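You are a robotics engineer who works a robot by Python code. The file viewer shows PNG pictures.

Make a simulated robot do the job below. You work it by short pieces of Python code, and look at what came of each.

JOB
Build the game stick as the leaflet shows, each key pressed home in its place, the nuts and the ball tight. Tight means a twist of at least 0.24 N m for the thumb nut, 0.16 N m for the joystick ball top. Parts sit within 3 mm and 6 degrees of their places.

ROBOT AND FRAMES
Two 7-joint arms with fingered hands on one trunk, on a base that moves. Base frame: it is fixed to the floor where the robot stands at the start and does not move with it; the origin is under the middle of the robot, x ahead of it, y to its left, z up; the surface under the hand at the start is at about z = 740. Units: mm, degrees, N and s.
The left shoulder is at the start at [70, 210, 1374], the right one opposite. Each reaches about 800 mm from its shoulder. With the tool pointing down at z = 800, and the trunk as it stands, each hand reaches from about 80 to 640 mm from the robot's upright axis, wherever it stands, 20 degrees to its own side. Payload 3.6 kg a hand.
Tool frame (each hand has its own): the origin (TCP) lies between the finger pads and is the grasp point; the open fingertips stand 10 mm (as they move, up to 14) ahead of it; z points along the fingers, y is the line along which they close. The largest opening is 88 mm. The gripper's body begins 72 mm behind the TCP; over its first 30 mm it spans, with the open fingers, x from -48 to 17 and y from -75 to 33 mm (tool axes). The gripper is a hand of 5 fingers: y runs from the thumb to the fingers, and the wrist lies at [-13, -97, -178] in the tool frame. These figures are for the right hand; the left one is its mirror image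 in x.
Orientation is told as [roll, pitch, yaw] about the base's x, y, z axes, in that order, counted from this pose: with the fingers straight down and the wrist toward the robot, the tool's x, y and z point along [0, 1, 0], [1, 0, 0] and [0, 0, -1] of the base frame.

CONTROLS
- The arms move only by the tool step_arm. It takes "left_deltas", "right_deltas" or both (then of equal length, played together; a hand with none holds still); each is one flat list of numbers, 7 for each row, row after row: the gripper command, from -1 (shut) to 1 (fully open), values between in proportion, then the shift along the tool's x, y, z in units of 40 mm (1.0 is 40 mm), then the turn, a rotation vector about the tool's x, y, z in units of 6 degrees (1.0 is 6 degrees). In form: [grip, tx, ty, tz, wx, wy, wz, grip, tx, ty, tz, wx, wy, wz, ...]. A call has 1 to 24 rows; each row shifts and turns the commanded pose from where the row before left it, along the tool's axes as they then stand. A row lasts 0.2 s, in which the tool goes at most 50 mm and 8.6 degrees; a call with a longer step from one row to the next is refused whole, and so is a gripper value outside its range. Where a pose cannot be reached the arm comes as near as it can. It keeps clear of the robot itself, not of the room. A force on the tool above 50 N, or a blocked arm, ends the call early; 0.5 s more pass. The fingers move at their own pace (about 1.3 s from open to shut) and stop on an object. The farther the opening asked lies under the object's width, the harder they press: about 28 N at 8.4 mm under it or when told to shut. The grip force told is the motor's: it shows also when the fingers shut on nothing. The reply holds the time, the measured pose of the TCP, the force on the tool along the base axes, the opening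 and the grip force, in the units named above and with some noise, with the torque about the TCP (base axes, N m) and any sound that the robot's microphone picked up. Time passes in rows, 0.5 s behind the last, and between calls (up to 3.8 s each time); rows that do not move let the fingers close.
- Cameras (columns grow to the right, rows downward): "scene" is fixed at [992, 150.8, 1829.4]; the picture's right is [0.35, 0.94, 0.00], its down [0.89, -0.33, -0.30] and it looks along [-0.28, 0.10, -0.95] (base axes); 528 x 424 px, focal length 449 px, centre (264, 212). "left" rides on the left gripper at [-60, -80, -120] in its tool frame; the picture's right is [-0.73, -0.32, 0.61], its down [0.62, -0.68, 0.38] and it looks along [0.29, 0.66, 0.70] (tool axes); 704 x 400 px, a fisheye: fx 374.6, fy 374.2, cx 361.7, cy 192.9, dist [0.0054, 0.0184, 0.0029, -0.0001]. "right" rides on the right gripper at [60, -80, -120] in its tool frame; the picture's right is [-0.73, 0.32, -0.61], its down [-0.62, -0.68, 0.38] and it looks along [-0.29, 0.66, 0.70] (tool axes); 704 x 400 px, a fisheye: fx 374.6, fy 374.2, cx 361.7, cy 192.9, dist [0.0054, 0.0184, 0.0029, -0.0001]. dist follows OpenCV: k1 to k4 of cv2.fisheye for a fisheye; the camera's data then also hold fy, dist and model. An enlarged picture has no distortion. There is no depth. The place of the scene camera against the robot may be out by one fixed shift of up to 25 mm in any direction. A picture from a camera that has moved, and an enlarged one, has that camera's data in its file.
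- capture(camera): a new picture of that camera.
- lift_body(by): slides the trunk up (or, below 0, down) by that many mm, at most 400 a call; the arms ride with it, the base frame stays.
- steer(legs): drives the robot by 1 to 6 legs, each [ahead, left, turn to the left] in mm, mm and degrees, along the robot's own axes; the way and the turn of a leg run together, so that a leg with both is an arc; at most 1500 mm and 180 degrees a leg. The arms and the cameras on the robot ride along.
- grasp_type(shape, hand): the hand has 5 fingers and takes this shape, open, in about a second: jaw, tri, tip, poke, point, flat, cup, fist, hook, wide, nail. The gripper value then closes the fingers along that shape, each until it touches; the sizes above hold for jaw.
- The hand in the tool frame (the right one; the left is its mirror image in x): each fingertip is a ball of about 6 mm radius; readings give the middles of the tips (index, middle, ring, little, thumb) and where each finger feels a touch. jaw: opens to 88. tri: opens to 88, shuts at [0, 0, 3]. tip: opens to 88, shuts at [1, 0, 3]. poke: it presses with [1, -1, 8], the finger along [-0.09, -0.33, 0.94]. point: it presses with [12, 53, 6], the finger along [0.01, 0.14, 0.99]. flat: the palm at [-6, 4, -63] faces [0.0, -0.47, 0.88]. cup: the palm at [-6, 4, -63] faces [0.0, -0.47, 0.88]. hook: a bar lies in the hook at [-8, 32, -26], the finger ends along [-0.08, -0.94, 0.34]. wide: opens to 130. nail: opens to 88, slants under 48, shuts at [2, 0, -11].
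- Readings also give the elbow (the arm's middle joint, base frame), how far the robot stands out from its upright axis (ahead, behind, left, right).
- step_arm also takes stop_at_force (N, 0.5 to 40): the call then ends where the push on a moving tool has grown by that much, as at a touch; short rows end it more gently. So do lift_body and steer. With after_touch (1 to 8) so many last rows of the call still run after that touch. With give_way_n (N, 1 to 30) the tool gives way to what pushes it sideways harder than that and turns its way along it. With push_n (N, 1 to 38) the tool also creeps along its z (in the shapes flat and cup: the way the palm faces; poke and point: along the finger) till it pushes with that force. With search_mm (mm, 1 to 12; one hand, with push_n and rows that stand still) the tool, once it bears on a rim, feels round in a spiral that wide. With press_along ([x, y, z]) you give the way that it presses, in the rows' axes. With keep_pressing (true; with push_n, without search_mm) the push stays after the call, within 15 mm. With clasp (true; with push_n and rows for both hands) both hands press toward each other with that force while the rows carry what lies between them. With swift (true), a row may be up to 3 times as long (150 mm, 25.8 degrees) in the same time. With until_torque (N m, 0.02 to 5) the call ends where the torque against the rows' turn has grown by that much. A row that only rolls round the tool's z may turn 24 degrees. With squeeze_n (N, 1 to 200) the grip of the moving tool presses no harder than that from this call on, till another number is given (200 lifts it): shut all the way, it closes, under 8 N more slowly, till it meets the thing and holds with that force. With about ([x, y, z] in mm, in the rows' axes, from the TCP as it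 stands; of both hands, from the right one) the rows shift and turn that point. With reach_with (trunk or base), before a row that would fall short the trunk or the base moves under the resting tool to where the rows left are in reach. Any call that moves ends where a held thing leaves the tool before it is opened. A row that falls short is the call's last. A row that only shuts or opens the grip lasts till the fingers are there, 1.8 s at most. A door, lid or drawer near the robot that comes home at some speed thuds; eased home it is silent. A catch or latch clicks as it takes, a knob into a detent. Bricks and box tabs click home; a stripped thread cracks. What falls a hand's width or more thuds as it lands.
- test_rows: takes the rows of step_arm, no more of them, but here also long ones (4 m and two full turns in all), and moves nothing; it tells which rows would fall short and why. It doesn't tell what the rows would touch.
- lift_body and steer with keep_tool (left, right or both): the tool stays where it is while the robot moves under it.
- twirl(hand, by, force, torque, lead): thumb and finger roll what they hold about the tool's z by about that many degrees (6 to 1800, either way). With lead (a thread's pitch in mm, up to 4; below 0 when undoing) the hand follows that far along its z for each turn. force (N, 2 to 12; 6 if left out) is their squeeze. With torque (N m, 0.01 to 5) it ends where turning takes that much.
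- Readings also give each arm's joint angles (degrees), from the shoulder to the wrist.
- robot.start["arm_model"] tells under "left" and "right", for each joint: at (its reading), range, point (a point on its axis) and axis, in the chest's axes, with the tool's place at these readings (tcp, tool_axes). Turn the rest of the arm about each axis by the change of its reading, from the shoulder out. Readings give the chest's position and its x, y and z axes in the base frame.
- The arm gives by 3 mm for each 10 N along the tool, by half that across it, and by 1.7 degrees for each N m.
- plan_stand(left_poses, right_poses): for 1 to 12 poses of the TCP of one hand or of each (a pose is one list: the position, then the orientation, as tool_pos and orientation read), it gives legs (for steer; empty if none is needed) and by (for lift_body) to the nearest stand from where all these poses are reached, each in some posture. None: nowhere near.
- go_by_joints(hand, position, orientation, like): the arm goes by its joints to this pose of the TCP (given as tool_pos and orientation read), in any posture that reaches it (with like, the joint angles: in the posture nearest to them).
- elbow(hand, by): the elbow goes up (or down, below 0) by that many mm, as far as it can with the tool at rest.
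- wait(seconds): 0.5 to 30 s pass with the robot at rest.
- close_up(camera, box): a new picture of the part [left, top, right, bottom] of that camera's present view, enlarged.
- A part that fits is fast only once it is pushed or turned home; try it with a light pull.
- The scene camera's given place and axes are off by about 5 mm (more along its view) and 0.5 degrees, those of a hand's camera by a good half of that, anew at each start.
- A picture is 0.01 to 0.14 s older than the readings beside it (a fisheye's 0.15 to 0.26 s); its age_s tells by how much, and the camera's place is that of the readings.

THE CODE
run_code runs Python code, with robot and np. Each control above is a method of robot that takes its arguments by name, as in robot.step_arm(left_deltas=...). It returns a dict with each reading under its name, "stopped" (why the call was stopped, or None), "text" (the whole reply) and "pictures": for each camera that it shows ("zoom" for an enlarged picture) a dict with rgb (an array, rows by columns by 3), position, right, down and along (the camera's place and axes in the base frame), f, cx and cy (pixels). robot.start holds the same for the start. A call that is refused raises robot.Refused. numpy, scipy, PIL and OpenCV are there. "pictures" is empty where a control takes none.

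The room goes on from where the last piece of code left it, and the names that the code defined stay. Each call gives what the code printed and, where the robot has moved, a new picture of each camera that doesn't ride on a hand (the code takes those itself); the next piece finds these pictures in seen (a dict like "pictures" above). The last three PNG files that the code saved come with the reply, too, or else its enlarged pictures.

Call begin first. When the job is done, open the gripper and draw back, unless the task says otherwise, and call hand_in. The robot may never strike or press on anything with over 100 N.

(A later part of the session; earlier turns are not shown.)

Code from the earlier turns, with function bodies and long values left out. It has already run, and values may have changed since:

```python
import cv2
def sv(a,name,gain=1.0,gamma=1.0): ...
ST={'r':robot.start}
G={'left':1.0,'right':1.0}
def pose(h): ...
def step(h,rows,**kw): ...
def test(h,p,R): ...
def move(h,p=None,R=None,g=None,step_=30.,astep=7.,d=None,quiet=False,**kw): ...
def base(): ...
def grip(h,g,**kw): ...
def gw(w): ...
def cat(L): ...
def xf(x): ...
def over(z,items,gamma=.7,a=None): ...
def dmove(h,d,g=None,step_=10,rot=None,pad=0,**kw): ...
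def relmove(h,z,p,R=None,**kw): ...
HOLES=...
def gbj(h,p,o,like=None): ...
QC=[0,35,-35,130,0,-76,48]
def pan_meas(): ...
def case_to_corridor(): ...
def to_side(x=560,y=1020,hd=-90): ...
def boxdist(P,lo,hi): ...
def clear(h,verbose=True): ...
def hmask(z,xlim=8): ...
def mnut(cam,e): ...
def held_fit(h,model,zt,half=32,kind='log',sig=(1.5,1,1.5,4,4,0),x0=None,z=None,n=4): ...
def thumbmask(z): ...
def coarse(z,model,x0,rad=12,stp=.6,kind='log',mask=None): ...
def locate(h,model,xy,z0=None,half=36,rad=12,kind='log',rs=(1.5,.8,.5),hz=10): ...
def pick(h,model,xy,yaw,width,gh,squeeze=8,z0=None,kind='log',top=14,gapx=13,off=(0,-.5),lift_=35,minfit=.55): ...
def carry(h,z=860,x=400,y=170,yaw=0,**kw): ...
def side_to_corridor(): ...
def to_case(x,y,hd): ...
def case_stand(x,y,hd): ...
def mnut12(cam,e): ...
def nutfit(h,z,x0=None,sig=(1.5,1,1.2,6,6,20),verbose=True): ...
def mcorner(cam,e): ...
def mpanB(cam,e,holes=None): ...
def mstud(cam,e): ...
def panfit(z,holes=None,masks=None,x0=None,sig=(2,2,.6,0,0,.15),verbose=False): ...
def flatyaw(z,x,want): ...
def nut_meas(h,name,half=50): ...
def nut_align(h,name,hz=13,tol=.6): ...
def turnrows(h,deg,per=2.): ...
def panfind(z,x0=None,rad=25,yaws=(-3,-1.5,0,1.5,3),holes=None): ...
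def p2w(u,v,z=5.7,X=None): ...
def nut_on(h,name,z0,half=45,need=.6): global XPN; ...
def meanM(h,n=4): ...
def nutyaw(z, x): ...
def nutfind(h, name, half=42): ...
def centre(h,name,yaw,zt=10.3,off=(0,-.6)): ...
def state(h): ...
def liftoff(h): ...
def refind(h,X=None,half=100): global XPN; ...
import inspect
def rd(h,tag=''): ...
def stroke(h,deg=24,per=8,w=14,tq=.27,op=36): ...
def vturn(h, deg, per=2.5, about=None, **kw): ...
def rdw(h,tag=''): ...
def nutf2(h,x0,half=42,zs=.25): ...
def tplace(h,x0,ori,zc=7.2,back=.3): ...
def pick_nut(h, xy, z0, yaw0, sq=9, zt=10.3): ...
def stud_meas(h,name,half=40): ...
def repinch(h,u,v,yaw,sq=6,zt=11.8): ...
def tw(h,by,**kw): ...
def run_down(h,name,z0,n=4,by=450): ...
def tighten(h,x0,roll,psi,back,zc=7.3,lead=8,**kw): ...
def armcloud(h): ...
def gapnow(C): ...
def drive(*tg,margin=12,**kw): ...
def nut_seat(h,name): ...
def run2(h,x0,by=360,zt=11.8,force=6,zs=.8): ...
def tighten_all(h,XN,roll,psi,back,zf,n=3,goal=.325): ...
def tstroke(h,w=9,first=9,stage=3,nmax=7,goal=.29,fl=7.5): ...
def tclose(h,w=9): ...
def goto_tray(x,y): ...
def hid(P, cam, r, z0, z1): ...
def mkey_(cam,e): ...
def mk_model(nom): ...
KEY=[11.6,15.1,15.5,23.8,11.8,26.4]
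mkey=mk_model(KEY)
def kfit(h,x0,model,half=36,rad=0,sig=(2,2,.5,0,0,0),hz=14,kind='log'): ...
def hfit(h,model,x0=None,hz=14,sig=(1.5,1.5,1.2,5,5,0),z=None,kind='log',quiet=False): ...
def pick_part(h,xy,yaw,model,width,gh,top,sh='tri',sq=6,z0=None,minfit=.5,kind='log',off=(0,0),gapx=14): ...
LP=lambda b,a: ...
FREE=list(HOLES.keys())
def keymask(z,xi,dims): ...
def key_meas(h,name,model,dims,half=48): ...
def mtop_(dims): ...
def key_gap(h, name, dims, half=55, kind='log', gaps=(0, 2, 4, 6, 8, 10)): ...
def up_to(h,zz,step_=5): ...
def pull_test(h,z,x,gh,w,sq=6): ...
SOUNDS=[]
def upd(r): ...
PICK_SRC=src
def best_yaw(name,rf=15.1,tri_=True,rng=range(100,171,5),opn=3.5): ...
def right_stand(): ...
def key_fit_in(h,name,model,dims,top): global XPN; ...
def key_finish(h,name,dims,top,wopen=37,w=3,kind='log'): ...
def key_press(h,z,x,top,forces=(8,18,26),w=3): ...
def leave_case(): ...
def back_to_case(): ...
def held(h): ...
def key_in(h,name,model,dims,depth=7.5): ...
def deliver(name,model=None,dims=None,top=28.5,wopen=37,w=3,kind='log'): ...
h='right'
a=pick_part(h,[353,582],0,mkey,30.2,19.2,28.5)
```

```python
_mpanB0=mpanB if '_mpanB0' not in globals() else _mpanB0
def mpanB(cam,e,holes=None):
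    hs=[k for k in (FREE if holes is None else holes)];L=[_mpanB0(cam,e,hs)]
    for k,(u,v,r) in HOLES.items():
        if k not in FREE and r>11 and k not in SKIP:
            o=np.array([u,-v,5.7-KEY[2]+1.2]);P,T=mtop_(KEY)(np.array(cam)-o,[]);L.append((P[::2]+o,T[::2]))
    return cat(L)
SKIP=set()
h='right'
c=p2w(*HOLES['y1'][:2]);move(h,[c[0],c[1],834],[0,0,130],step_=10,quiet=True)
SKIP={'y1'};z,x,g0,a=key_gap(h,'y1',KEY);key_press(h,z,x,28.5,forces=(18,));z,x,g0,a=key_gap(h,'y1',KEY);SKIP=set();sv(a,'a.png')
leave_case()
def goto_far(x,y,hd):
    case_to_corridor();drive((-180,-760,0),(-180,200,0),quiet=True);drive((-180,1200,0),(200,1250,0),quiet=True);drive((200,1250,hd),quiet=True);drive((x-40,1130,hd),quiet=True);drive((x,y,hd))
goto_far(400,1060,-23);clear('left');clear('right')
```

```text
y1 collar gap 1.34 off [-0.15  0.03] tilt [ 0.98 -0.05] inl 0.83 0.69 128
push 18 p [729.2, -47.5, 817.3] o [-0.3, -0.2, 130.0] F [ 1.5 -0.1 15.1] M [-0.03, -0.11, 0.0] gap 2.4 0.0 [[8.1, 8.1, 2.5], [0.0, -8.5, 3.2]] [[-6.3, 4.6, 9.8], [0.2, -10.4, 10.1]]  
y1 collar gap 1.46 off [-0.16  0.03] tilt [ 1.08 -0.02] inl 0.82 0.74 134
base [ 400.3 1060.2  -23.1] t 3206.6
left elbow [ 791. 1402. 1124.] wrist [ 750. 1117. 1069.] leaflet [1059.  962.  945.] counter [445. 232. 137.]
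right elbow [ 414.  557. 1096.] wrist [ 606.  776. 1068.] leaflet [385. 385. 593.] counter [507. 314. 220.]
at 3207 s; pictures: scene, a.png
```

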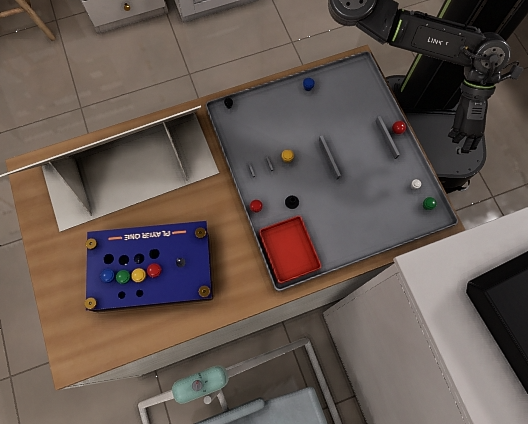

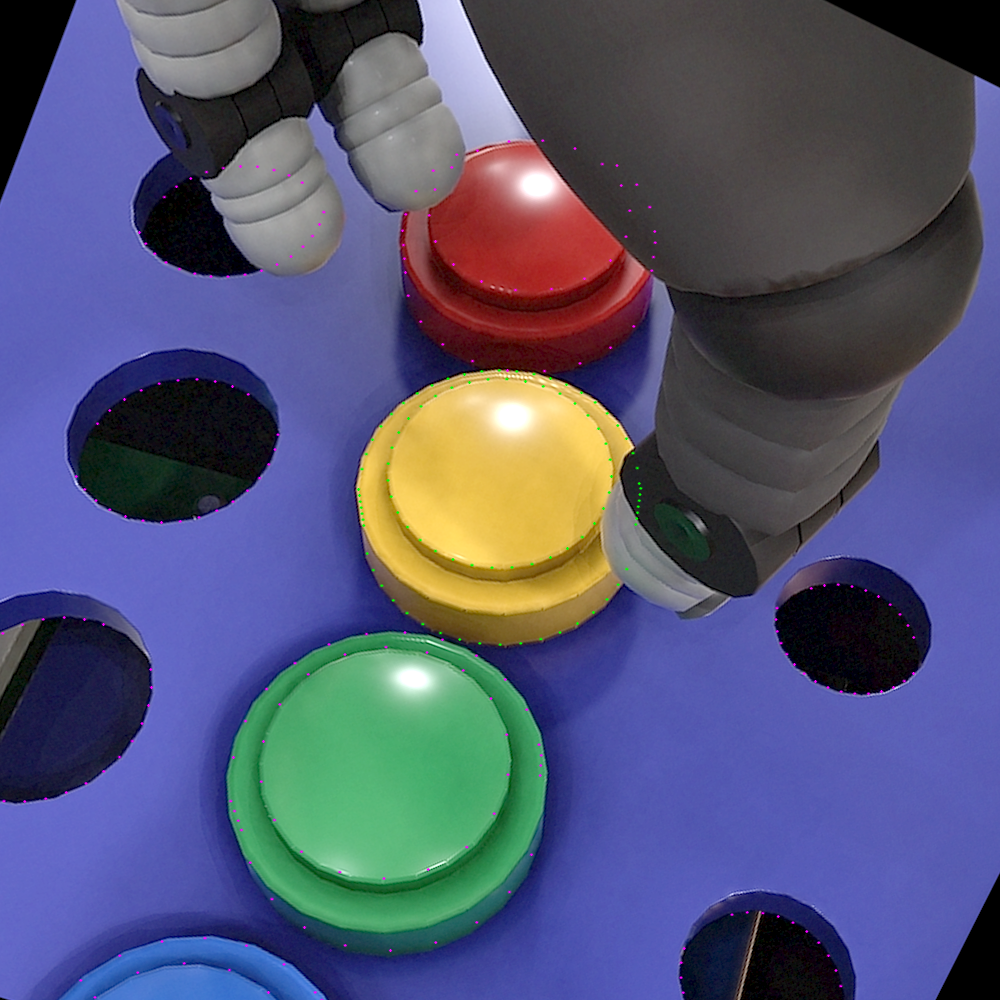

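```python
h='right'
a=pick_part(h,[795,670],-35,mkey,30.2,19.2,28.5);sv(a,'b.png');clear(h)
def leave_far():
    dmove('right',[0,0,60],step_=15);b=base();drive((300,1130,b[2]),quiet=True);carry('right',z=890,step_=20,quiet=True)
    drive((150,1250,0),quiet=True);drive((-180,1200,0),(-180,200,0),quiet=True);held('right')
leave_far()
def deliver2(name,model=None,dims=None,top=28.5,wopen=37,w=3,kind='log'):
    h='right';model=model or mkey;dims=dims or KEY
    back_to_case();held(h)
    a,c=key_fit_in(h,name,model,dims,top)
    b=key_finish(h,name,dims,top,wopen,w,kind);sv(np.hstack([cv2.resize(a,(700,700)),cv2.resize(b,(700,700))]),'a.png')
deliver2('g2')
```

```text
part [794.9  670.69 746.81] inl 0.91
part [793.43 671.62 746.54] inl 0.88
part [793.7  670.95 746.64] inl 0.84
part [793.18 671.87 746.39] inl 0.89
 d [ 0.36  0.73 -0.15]
shut p [793.7, 671.8, 769.8] o [0.2, 0.2, -35.1] F [0.1 0.2 0.1] M [0.0, -0.01, 0.02] gap 27.2 4.5 [[7.1, 19.7, 3.1], [0.4, -19.9, 1.8]] [[5.9, 15.4, 2.6], [-5.8, 15.0, 3.4], [0.3, -14.8, 2.1]]  
up p [794.0, 672.1, 810.0] o [0.2, 0.2, -35.1] F [-0.8  0.9  0. ] M [0.0, -0.02, -0.02] gap 27.0 5.6 [[7.7, 18.8, 3.1], [1.2, -19.4, 1.9]] [[5.9, 14.3, 2.7], [-4.9, 14.6, 2.7], [1.4, -15.2, 2.2]]  
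held [ 1.24  0.08 22.22] tilt [ 0.16 -0.19] inl 0.92
right elbow [ 459.  578. 1064.] wrist [707. 714. 988.] leaflet [392. 392. 564.] counter [461. 213. 127.]
holding: gap 23.6 force 6.0 touches 3
base [ 699.3 -624.4  112.2] t 3257.4
holding: gap 23.3 force 5.7 touches 3
yaw 125 need 6.5 depth 7.0
panel [719.1  -23.48 789.76   0.     0.    75.41] 147 0.62
held [-0.17 -0.18 22.26] tilt [ 2.08 -0.52] inl 0.92
key-hole [-1.49  1.59 31.49] tilt [ 2.01 -0.96] inl 0.88 0.67 68 in hand [-0.29 -0.23 22.27]
key-hole [-0.43 -0.84  5.2 ] tilt [ 2.01 -1.13] inl 0.92 0.63 57 in hand [-0.34 -0.27 22.28]
key-hole [-1.17 -1.    2.91] tilt [ 1.98 -1.1 ] inl 0.97 0.66 51 in hand [-0.34 -0.26 22.29]
key-hole [-0.26  0.79  2.6 ] tilt [ 0.6  -0.19] inl 0.83 0.62 55 in hand [ 0.34 -0.66 22.34]
key-hole [-0.46  0.51  1.27] tilt [0.31 0.64] inl 0.95 0.58 49 in hand [ 0.73 -0.61 22.35]
down p [692.3, -0.8, 814.4] o [0.2, -0.2, 125.0] F [ 0.  -1.   0.6] M [-0.05, 0.02, 0.01] gap 20.1 4.1 [[7.0, 16.1, 3.1], [0.6, -17.3, 1.9]] [[6.4, 13.9, 2.7], [-7.0, 14.0, 3.8], [-0.4, -15.4, 3.6]]  
key-hole [-0.42 -0.1  -3.66] tilt [0.03 0.07] inl 0.84 0.57 47 in hand [ 0.51 -0.98 22.39]
open p [692.3, -0.7, 814.4] o [0.2, -0.2, 125.0] F [-0.1 -0.2 -0.2] M [0.01, -0.01, 0.01] gap 36.2 0.1 [[8.1, 23.8, 3.1], [-0.4, -25.8, 3.2]] []  
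g2 collar gap 1.32 off [-0.12  0.05] tilt [ 0.41 -0.17] inl 0.85 0.61 66
  ** heard snap at 3279.8
push 8 p [691.7, -0.7, 817.7] o [0.2, -0.4, 125.0] F [0.3 2.3 6.4] M [0.05, -0.01, 0.0] gap 4.1 0.1 [[7.1, 7.1, 4.1], [0.3, -8.5, 1.6]] [[-4.8, 4.0, 9.2]]  
push 18 p [691.2, -0.6, 817.3] o [0.2, -0.4, 125.0] F [ 1.7  0.8 16.6] M [0.0, -0.09, -0.05] gap 3.6 0.0 [[7.5, 7.6, 3.2], [0.3, -8.5, 1.6]] [[-4.8, 4.0, 8.5], [0.8, -10.4, 9.2]]  
g2 collar gap 1.12 off [-0.13 -0.02] tilt [0.62 0.08] inl 0.87 0.71 75
g2 gap 1.32 -> 1.12 [(3279.8, 'snap')]
at 3287 s; pictures: scene, b.png, a.png
```

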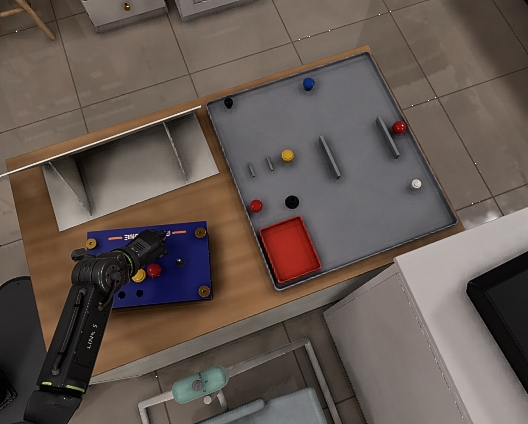

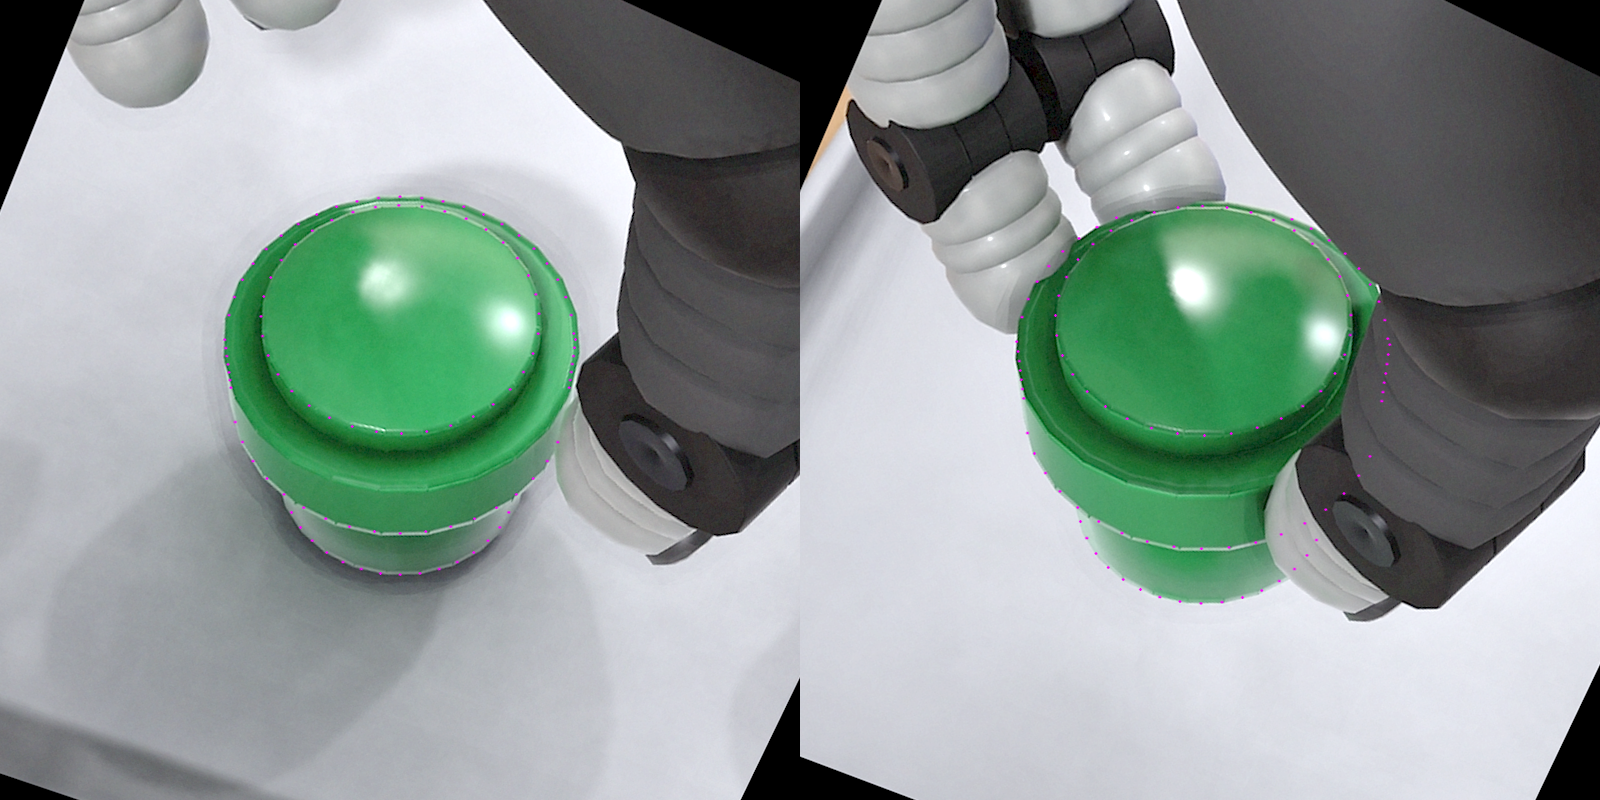

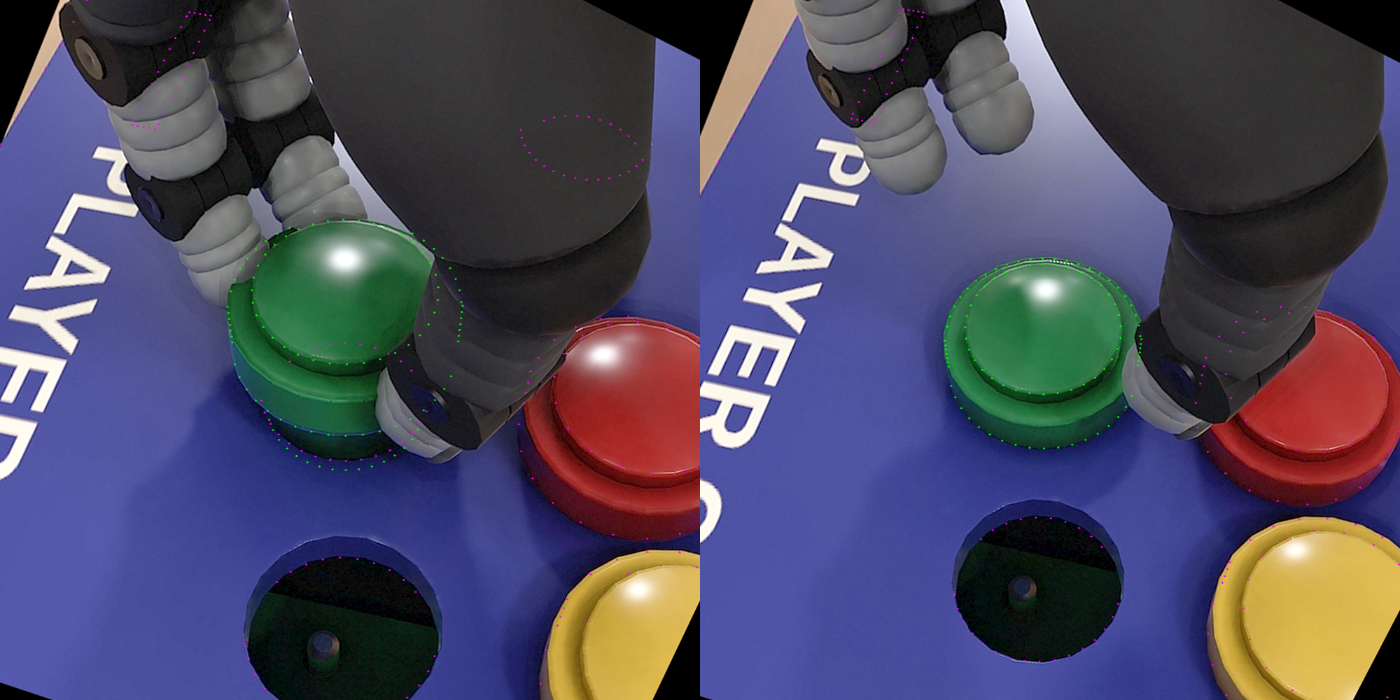

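```python
exec(inspect.getsource(key_meas).replace("pin<.45","(pin<.35 or n<22)"))
h='right'
leave_case();goto_tray(-100,660)
a=pick_part(h,[373,514],0,mkey,30.2,19.2,28.5);sv(a,'b.png');clear(h)
deliver('b2')
```

```text
base [-102.   657.4   -0.3] t 3312.6
part [371.92 515.41 746.86] inl 0.81
part [372.14 515.57 746.72] inl 0.8
part [372.34 515.47 746.49] inl 0.86
part [371.91 516.25 746.43] inl 0.83
 d [-1.37  0.33  0.92]
part [371.12 516.18 746.42] inl 0.82
 d [ 0.56  0.64 -0.14]
shut p [371.0, 515.7, 768.1] o [0.0, -0.1, 0.1] F [ 0.1  0.1 -0. ] M [0.04, 0.03, -0.06] gap 25.2 5.7 [[8.2, 19.0, 3.0], [-0.4, -20.2, 2.0]] [[5.5, 15.1, 2.8], [-5.7, 15.2, 3.1], [0.8, -14.9, 2.1]]  
up p [371.9, 517.1, 808.9] o [0.0, -0.2, 0.1] F [-0.2  0.2 -0.4] M [-0.01, -0.02, 0.01] gap 25.1 6.3 [[8.2, 19.0, 3.0], [-0.4, -20.2, 2.0]] [[5.9, 14.5, 2.7], [-5.5, 14.8, 3.7], [1.0, -15.4, 1.6]]  
held [ 1.63  0.12 22.24] tilt [ 1.85 -0.01] inl 0.89
right elbow [ 149.  245. 1050.] wrist [272. 503. 987.] leaflet [325. 308. 324.] counter [791. 648. 550.]
holding: gap 25.4 force 6.2 touches 3
base [ 696.2 -629.6  112.2] t 3354.0
holding: gap 25.6 force 6.2 touches 3
yaw 140 need 13.1 depth 6.137695766080958
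panel [719.25 -23.78 790.45   0.     0.    75.43] 176 0.58
held [ 0.6  -0.16 22.19] tilt [1.24 0.3 ] inl 0.9
key-hole [-1.92 -0.36 32.1 ] tilt [1.37 0.24] inl 0.95 0.72 77 in hand [ 0.55 -0.18 22.17]
key-hole [ 1.25 -1.22  4.1 ] tilt [1.14 0.16] inl 0.97 0.74 70 in hand [ 0.51 -0.05 22.14]
key-hole [ 1.31 -0.41  3.82] tilt [1.17 0.2 ] inl 0.95 0.68 65 in hand [ 0.52 -0.06 22.13]
key-hole [ 0.53 -0.04  4.52] tilt [0.84 0.17] inl 0.97 0.7 69 in hand [-0.    0.04 22.09]
down p [691.4, -38.1, 810.4] o [0.0, 0.1, 140.3] F [ 0.1  0.8 -0.3] M [-0.01, 0.0, -0.02] gap 18.7 1.5 [[6.5, 14.7, 3.5], [0.5, -17.3, 3.4]] [[6.3, 14.3, 3.0], [-7.4, 13.7, 3.9], [0.5, -14.8, 3.0]]  
key-hole [-0.68  0.43 -7.41] tilt [1.37 1.02] inl 0.67 0.67 57 in hand [ 0.58 -0.42 22.16]
open p [691.5, -38.5, 810.8] o [-0.1, 0.1, 140.4] F [-0.4  0.1 -0.1] M [0.02, -0.03, -0.03] gap 37.4 0.0 [[8.4, 25.3, 3.6], [0.4, -24.5, 1.4]] [[-4.2, -28.3, 7.4]]  
b2 collar gap 0.57 off [-0.13  0.02] tilt [ 1.01 -0.02] inl 0.76 0.69 86
  ** heard snap at 3375.5
push 8 p [688.6, -36.7, 817.3] o [-0.2, -0.1, 140.2] F [-1.4  0.5  7. ] M [0.05, 0.0, -0.01] gap 4.0 0.0 [[6.5, 7.1, 3.5], [-0.8, -8.3, 1.7]] [[-4.8, 5.3, 8.6]]  
push 18 p [690.0, -37.7, 817.5] o [0.1, -0.2, 140.2] F [-0.  -0.4 16.4] M [-0.09, -0.04, 0.01] gap 2.8 3.6 [[6.5, 7.1, 3.5], [0.5, -8.4, 1.8]] [[4.0, 9.0, 9.6], [1.0, -10.9, 9.2]]  
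b2 collar gap 1.13 off [-0.18  0.08] tilt [ 0.87 -0.09] inl 0.78 0.72 89
b2 gap 0.57 -> 1.13 [(3375.5, 'snap')]
at 3384 s; pictures: scene, b.png, a.png
```

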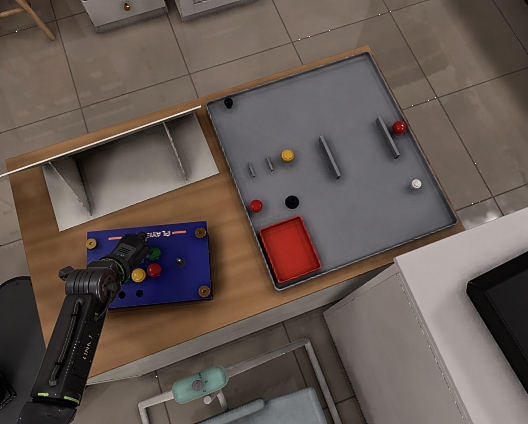

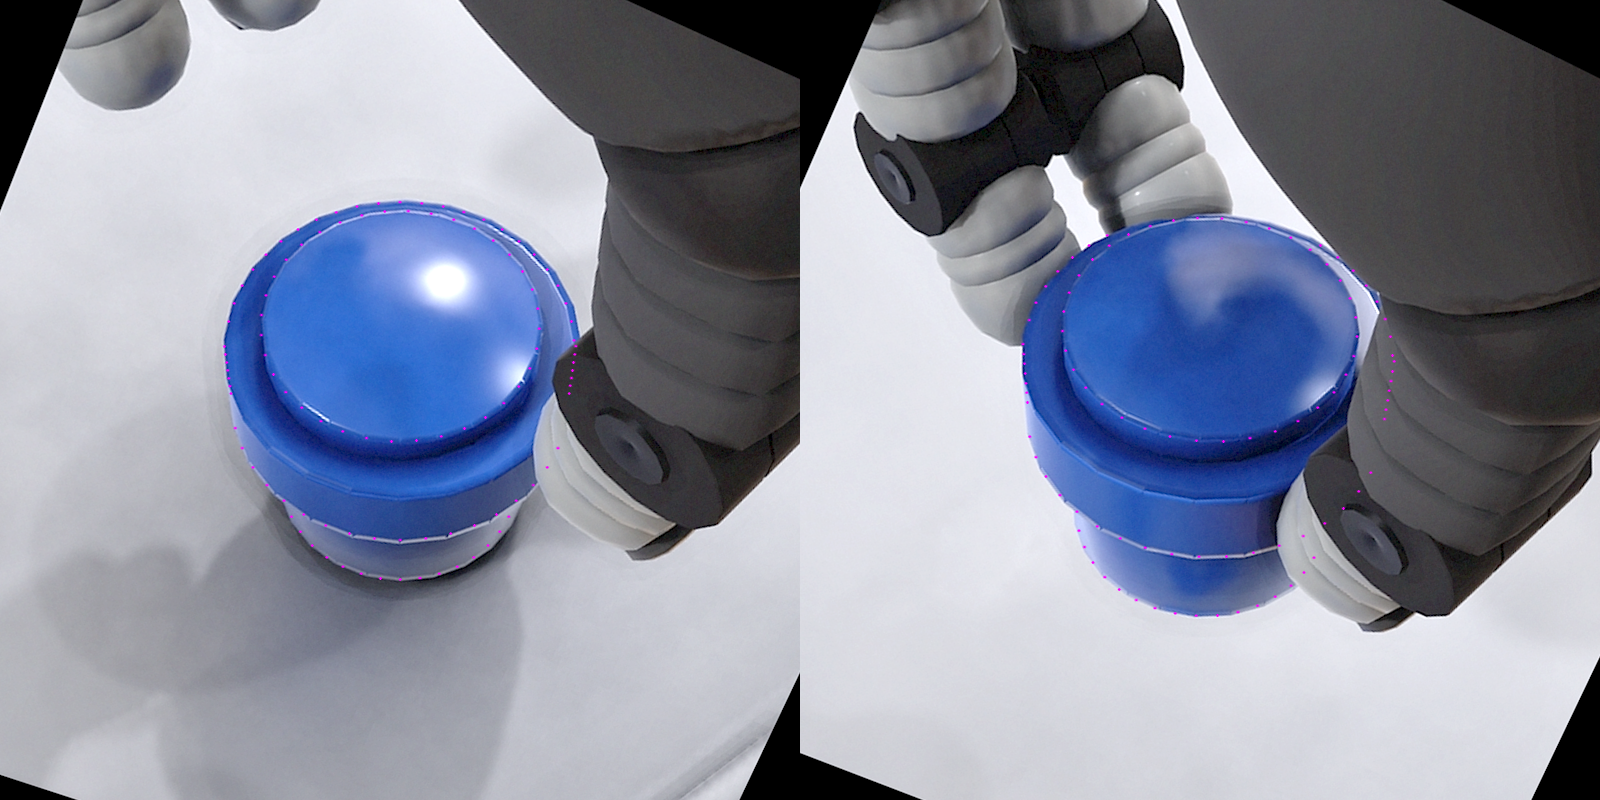

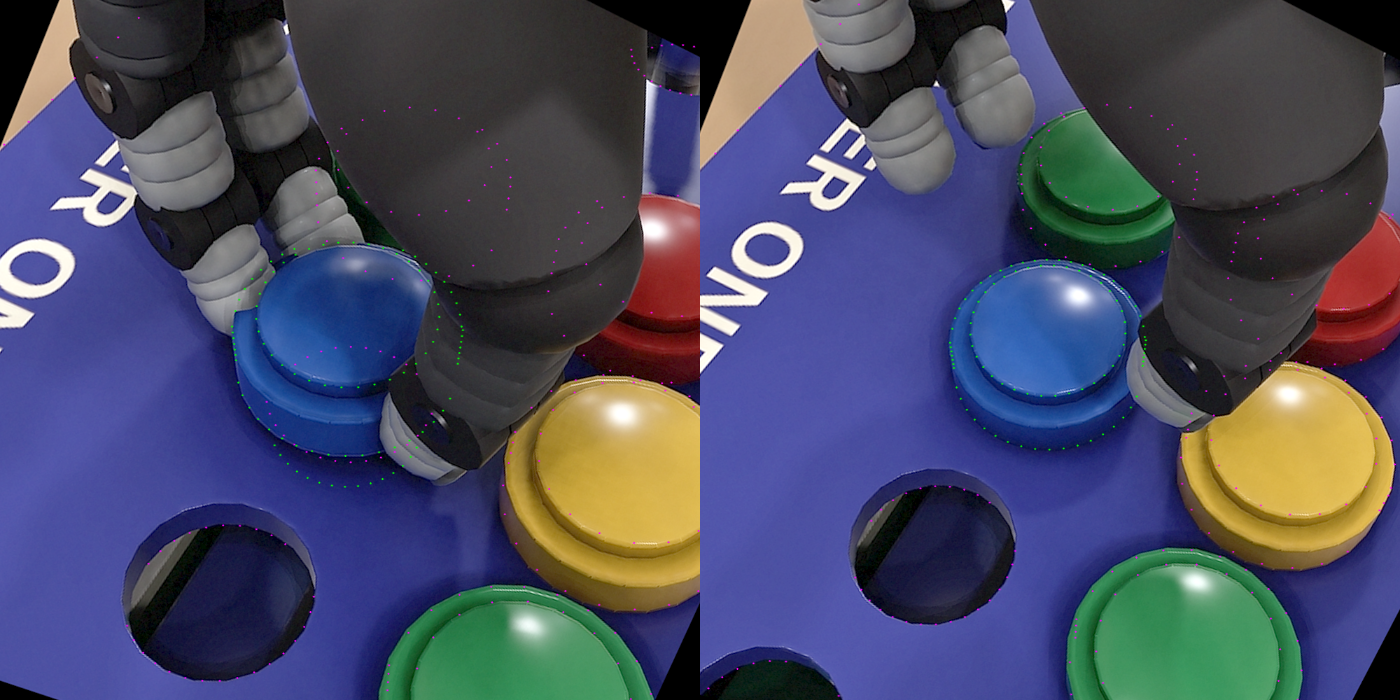

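```python
h='right'
leave_case();goto_tray(-60,740);drive((-60,740,18),quiet=True);drive((10,740,18));clear('left');clear(h)
test(h,[651,260,768],[0,0,-35])
move(h,[540,400,880],[0,0,-20],quiet=True);clear(h);print(gapnow(armcloud(h)))
move(h,[620,320,860],[0,0,-35],step_=15,quiet=True);clear(h);print(gapnow(armcloud(h)))
```

```text
base [-58.6 742.9   0.3] t 3410.3
base [  6.1 739.8  18.1] t 3413.9
left elbow [  80. 1252. 1122.] wrist [ 236. 1010. 1070.] leaflet [929. 857. 839.] counter [889. 686. 591.]
right elbow [ 355.  371. 1097.] wrist [ 351.  662. 1071.] leaflet [244. 244. 494.] counter [568. 566. 480.]
every row is in reach
right fingertips at the last pose, as now bent (base frame): [[676.0, 251.0, 764.0], [668.0, 239.0, 765.0], [635.0, 245.0, 815.0], [628.0, 238.0, 819.0], [630.0, 274.0, 765.0]]
right elbow [ 237.  270. 1205.] wrist [ 442.  418. 1058.] leaflet [334. 232. 215.] counter [712. 478. 384.]
154.63608028555902
right elbow [ 280.  290. 1163.] wrist [ 533.  362. 1036.] leaflet [283. 167. 171.] counter [660. 391. 317.]
115.62553125129145
at 3420 s; pictures: scene
```

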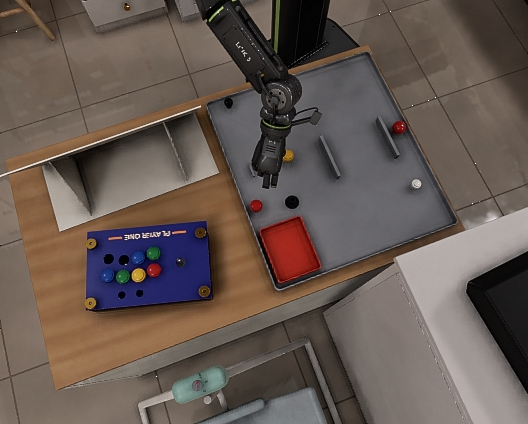

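```python
h='right'
a=pick_part(h,[651,261],-24,mkey,30.2,19.2,28.5);sv(a,'b.png');clear(h);print(gapnow(armcloud(h)))
```

```text
right elbow [ 302.  307. 1143.] wrist [ 558.  288. 1004.] leaflet [263. 104. 116.] counter [633. 385. 312.]
part [652.92 263.46 746.52] inl 0.69
part [651.78 263.47 746.48] inl 0.82
part [653.21 263.99 746.48] inl 0.82
 d [ 1.25 -1.13  0.07]
part [652.64 264.29 746.42] inl 0.88
 d [-0.91 -0.01 -0.  ]
shut p [653.9, 264.8, 768.5] o [0.2, -0.3, -24.0] F [-0.2  0.1 -0.1] M [0.03, -0.02, 0.06] gap 27.5 6.4 [[7.4, 17.7, 3.5], [0.1, -18.9, 1.7]] [[5.6, 14.9, 3.5], [-6.2, 15.2, 3.1], [-1.3, -15.7, 1.5]]  
up p [653.8, 263.9, 809.1] o [0.1, -0.3, -24.0] F [-0.6 -0.5 -0.6] M [0.0, -0.01, 0.03] gap 26.8 5.3 [[8.6, 18.5, 3.2], [1.0, -19.7, 1.5]] [[6.3, 15.1, 3.2], [-5.4, 14.5, 2.7], [0.0, -15.6, 1.9]]  
held [-0.29 -0.32 21.28] tilt [ 0.92 -0.31] inl 0.93
right elbow [ 305.  312. 1134.] wrist [558. 291. 987.] leaflet [257. 106. 119.] counter [628. 385. 310.]
54.631860751725014
at 3433 s; pictures: scene, b.png
```

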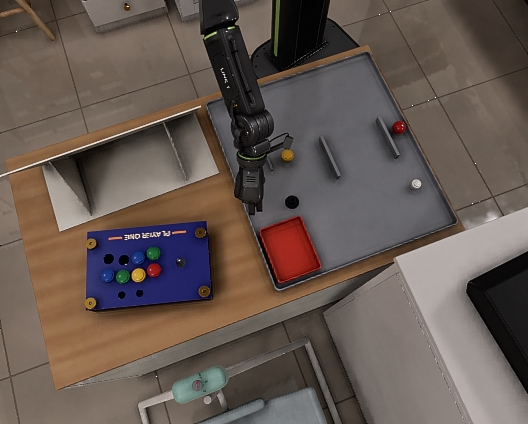

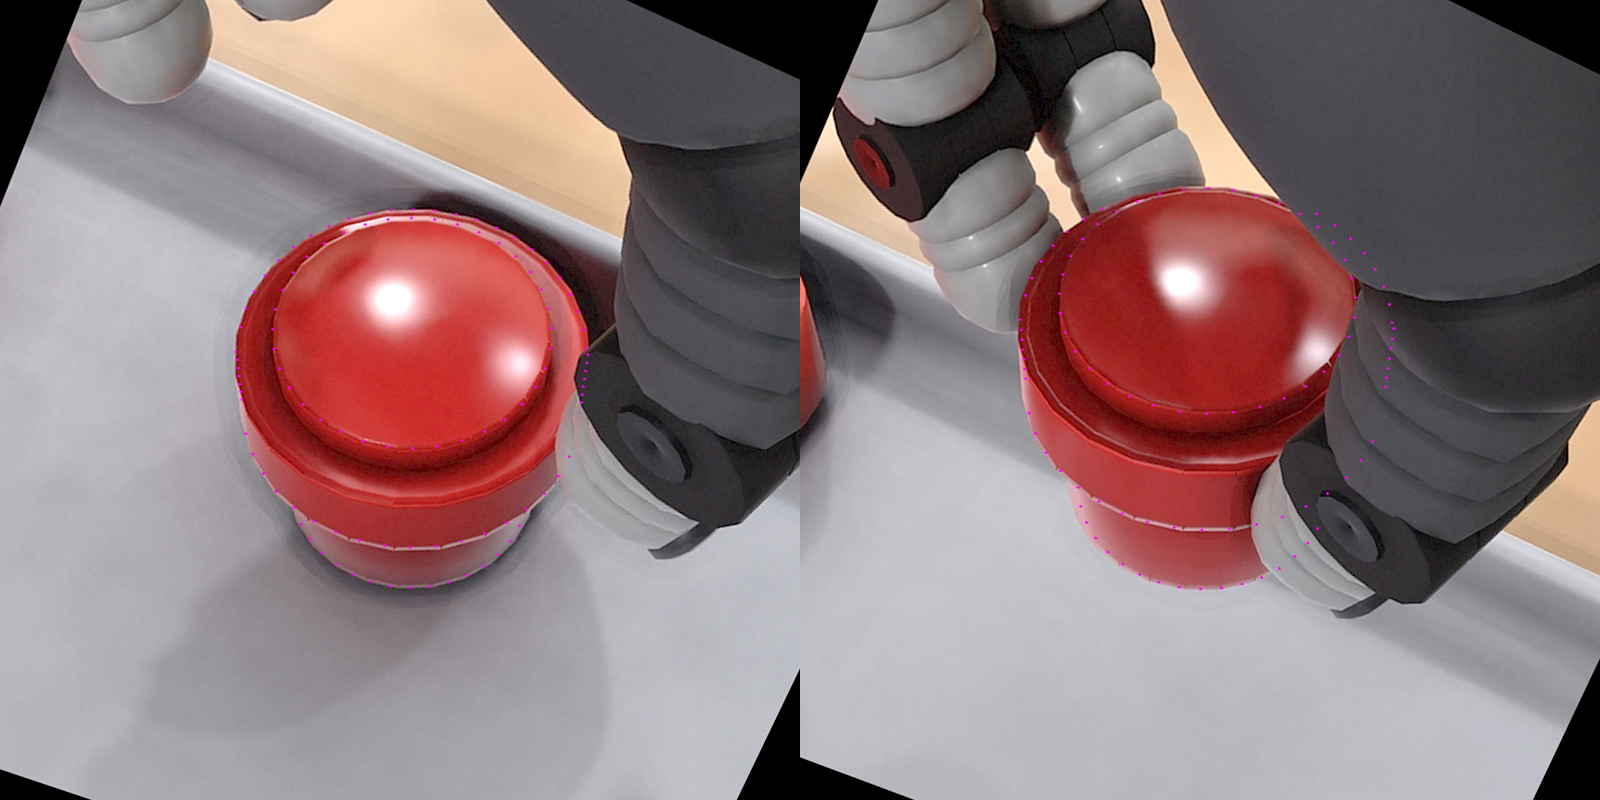

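```python
h='right'
move(h,[620,320,860],[0,0,-28],step_=15,quiet=True);move(h,[540,420,885],[0,0,-10],step_=20,quiet=True)
carry(h,z=890,step_=20,quiet=True);held(h)
drive((-100,740,18),quiet=True);drive((-100,740,0),quiet=True)
deliver2('r2')
```

```text
holding: gap 25.6 force 5.8 touches 3
base [ 705.9 -626.1  111.7] t 3468.9
holding: gap 26.4 force 6.3 touches 3
yaw 135 need 6.5 depth 7.0
panel [719.15 -23.14 790.07   0.     0.    75.28] 194 0.69
held [-0.9   0.16 21.28] tilt [-0.75  1.34] inl 0.91
key-hole [ 1.31 -1.27 33.34] tilt [-0.69  1.34] inl 0.86 0.77 94 in hand [-0.87  0.19 21.3 ]
key-hole [ 2.15 -0.75  2.56] tilt [0.02 1.02] inl 0.88 0.77 77 in hand [-1.    0.23 21.3 ]
key-hole [ 0.14 -0.43  3.15] tilt [0.18 0.89] inl 0.89 0.8 78 in hand [-1.08  0.27 21.31]
down p [681.2, -72.2, 816.2] o [-0.3, 0.1, 135.1] F [ 0.3 -0.7 -0.1] M [-0.03, 0.03, -0.01] gap 24.4 5.6 [[7.1, 16.4, 3.4], [0.8, -16.5, 2.2]] [[5.9, 14.7, 3.0], [-5.9, 14.5, 2.4], [0.3, -14.4, 2.1]]  stopped in row 6 (right hand): the force on the tool changed by as much as was asked; the commanded pose now lies on the row's line, as far along as the tool got
key-hole [-0.04  0.61 -0.18] tilt [-3.    2.83] inl 0.8 0.7 62 in hand [-0.31 -0.05 21.38]
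nudge p [681.4, -73.2, 809.8] o [-0.3, 0.1, 135.2] F [ 0.  -0.6 -0.6] M [0.0, 0.01, -0.01] gap 25.1 6.3 [[7.1, 16.7, 3.3], [1.5, -17.1, 1.7]] [[6.3, 13.6, 3.0], [-5.8, 15.5, 3.2], [-0.3, -14.0, 1.7]]  
key-hole [-1.03  0.07 -7.96] tilt [-3.14  1.77] inl 0.75 0.77 66 in hand [-0.22 -0.02 21.39]
open p [681.2, -73.0, 809.6] o [-0.3, 0.1, 135.2] F [-0.1 -0.3  0.1] M [-0.03, -0.02, -0.01] gap 37.2 0.0 [[7.4, 24.3, 2.9], [-0.3, -25.1, 1.9]] []  
r2 collar gap 1.57 off [-0.09 -0.  ] tilt [ 0.62 -0.01] inl 0.96 0.72 91
  ** heard snap at 3491.9
push 8 p [681.2, -70.9, 817.5] o [-0.4, -0.2, 135.2] F [-0.4  0.4  7. ] M [0.13, -0.03, -0.04] gap 2.2 0.1 [[7.1, 6.6, 4.2], [0.4, -7.8, 3.8]] [[4.3, 9.4, 10.4], [-6.2, 4.8, 9.0]]  
push 18 p [681.1, -70.6, 817.2] o [-0.4, -0.4, 135.2] F [ 0.5  0.3 16. ] M [0.09, -0.02, 0.0] gap 2.2 0.0 [[7.1, 6.6, 4.2], [0.4, -7.8, 3.8]] [[4.3, 9.0, 9.4], [-5.8, 3.8, 8.8], [0.5, -10.0, 9.7]]  
r2 collar gap 1.18 off [-0.12  0.  ] tilt [0.78 0.01] inl 0.96 0.68 84
r2 gap 1.57 -> 1.18 [(3491.9, 'snap')]
at 3499 s; pictures: scene, a.png
```

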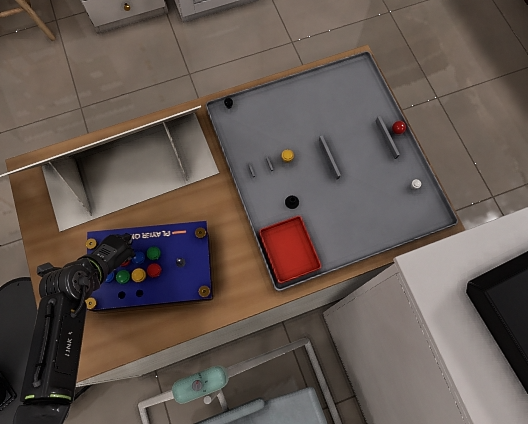

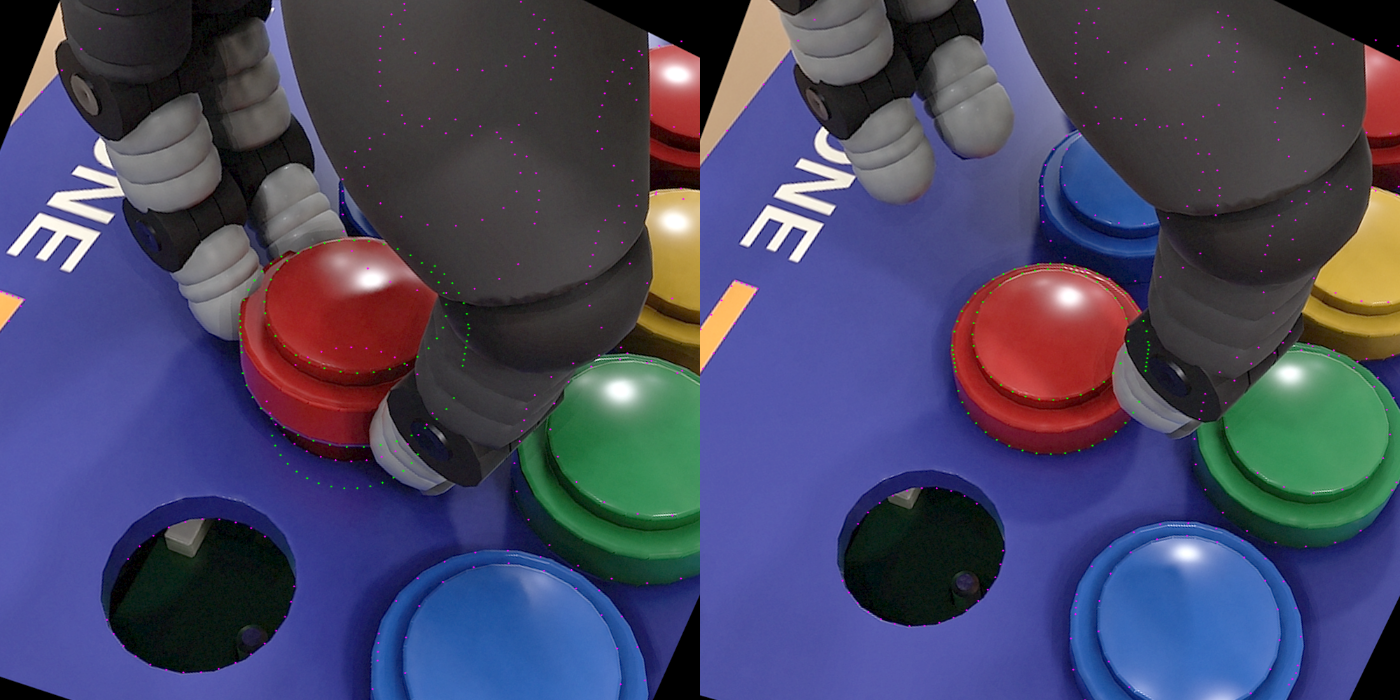

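```python
h='right'
leave_case();goto_tray(-10,660)
a=pick_part(h,[551,387],-10,mkey,30.2,19.2,28.5);sv(a,'b.png');clear(h)
deliver('y2')
```

```text
base [ -9.6 660.7   0.2] t 3524.4
part [551.27 385.08 746.77] inl 0.88
part [552.18 385.92 746.35] inl 0.89
part [551.91 386.57 746.44] inl 0.82
part [551.9  385.63 746.43] inl 0.76
 d [ 1.3  -0.96  0.21]
part [552.23 386.32 746.43] inl 0.85
 d [-0.22 -0.9  -0.87]
shut p [552.7, 387.5, 768.7] o [0.5, 0.1, -10.0] F [0.  0.1 0.1] M [-0.02, -0.02, 0.0] gap 26.4 5.8 [[7.5, 19.4, 2.6], [0.4, -18.0, 2.1]] [[6.1, 15.5, 2.9], [-5.9, 15.7, 2.9], [0.1, -15.0, 1.9]]  
up p [551.4, 387.8, 807.9] o [0.5, 0.1, -9.9] F [-1.   0.6 -1.4] M [0.0, -0.02, 0.01] gap 26.6 5.9 [[7.5, 19.4, 2.6], [0.4, -18.0, 2.1]] [[5.8, 14.6, 2.9], [-7.0, 16.2, 3.1], [0.9, -14.0, 2.5]]  
held [-0.66  1.08 22.29] tilt [ 0.88 -0.13] inl 0.96
right elbow [ 233.  221. 1080.] wrist [453. 390. 986.] leaflet [264. 176. 198.] counter [715. 468. 371.]
holding: gap 25.6 force 6.1 touches 3
base [ 697.8 -628.5  112.3] t 3569.0
holding: gap 24.2 force 5.8 touches 3
yaw 125 need 6.5 depth 7.0
panel [719.02 -23.99 790.37   0.     0.    75.12] 135 0.61
held [-0.58  0.06 22.51] tilt [1.79 0.06] inl 0.79
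key-hole [ 2.22  2.12 31.3 ] tilt [ 1.73 -0.08] inl 0.74 0.74 80 in hand [-0.57 -0.02 22.57]
key-hole [-0.61 -0.87  1.84] tilt [ 0.6 -0.4] inl 0.88 0.82 53 in hand [-0.76 -0.11 22.62]
key-hole [-0.2  -0.01  2.13] tilt [-0.12 -0.02] inl 0.75 0.81 57 in hand [-0.39 -0.18 22.68]
down p [666.9, -105.0, 820.1] o [-0.1, -0.4, 124.5] F [-0.2  0.3 -0.2] M [-0.02, 0.01, -0.02] gap 24.2 6.1 [[7.4, 17.2, 3.0], [0.2, -16.4, 2.2]] [[6.8, 15.9, 2.8], [-5.7, 15.8, 2.5], [0.9, -13.0, 1.3]]  stopped in row 4 (right hand): the force on the tool changed by as much as was asked; the commanded pose now lies on the row's line, as far along as the tool got
key-hole [-1.37 -0.29  0.97] tilt [-2.43  1.14] inl 0.75 0.8 47 in hand [ 0.45 -0.9  22.8 ]
key-hole [-0.49  0.25  1.89] tilt [-2.41  0.8 ] inl 0.8 0.78 56 in hand [ 0.08 -0.73 22.8 ]
down p [666.4, -104.3, 812.8] o [0.0, -0.4, 124.5] F [ 0.  -2.7  1.6] M [-0.02, 0.04, -0.01] gap 24.3 6.3 [[7.4, 17.2, 3.0], [1.4, -16.9, 2.6]] [[6.1, 14.8, 3.1], [-5.8, 15.7, 3.2], [1.0, -13.6, 2.4]]  stopped in row 6 (right hand): the force on the tool changed by as much as was asked; the commanded pose now lies on the row's line, as far along as the tool got
key-hole [-1.04  0.01 -6.18] tilt [-2.31 -0.02] inl 0.84 0.78 49 in hand [ 0.2  -1.12 22.87]
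open p [666.7, -103.9, 812.8] o [-0.1, -0.4, 124.5] F [ 0.2 -0.8  0.4] M [-0.03, -0.01, 0.0] gap 36.8 0.1 [[7.8, 25.2, 2.1], [0.2, -24.9, 1.3]] []  
y2 collar gap 1.31 off [-0.11  0.12] tilt [ 0.77 -0.39] inl 0.97 0.76 68
  ** heard snap at 3591.4
push 8 p [667.2, -104.8, 818.0] o [-0.1, -0.6, 124.5] F [0.4 1.1 6.3] M [0.06, 0.0, -0.03] gap 3.8 0.1 [[7.6, 8.3, 2.3], [0.3, -7.7, 1.3]] [[-5.0, 4.5, 9.0]]  
push 18 p [668.4, -104.8, 817.7] o [-0.1, -0.8, 124.6] F [ 2.2  1.  16.8] M [0.03, -0.1, -0.04] gap 0.7 0.0 [[7.6, 8.3, 2.3], [0.3, -7.7, 1.9]] [[-5.9, 3.8, 8.7], [1.7, -9.4, 9.8]]  
y2 collar gap 1.19 off [-0.09 -0.03] tilt [0.93 0.09] inl 0.95 0.72 63
y2 gap 1.31 -> 1.19 [(3591.4, 'snap')]
at 3599 s; pictures: scene, b.png, a.png
```

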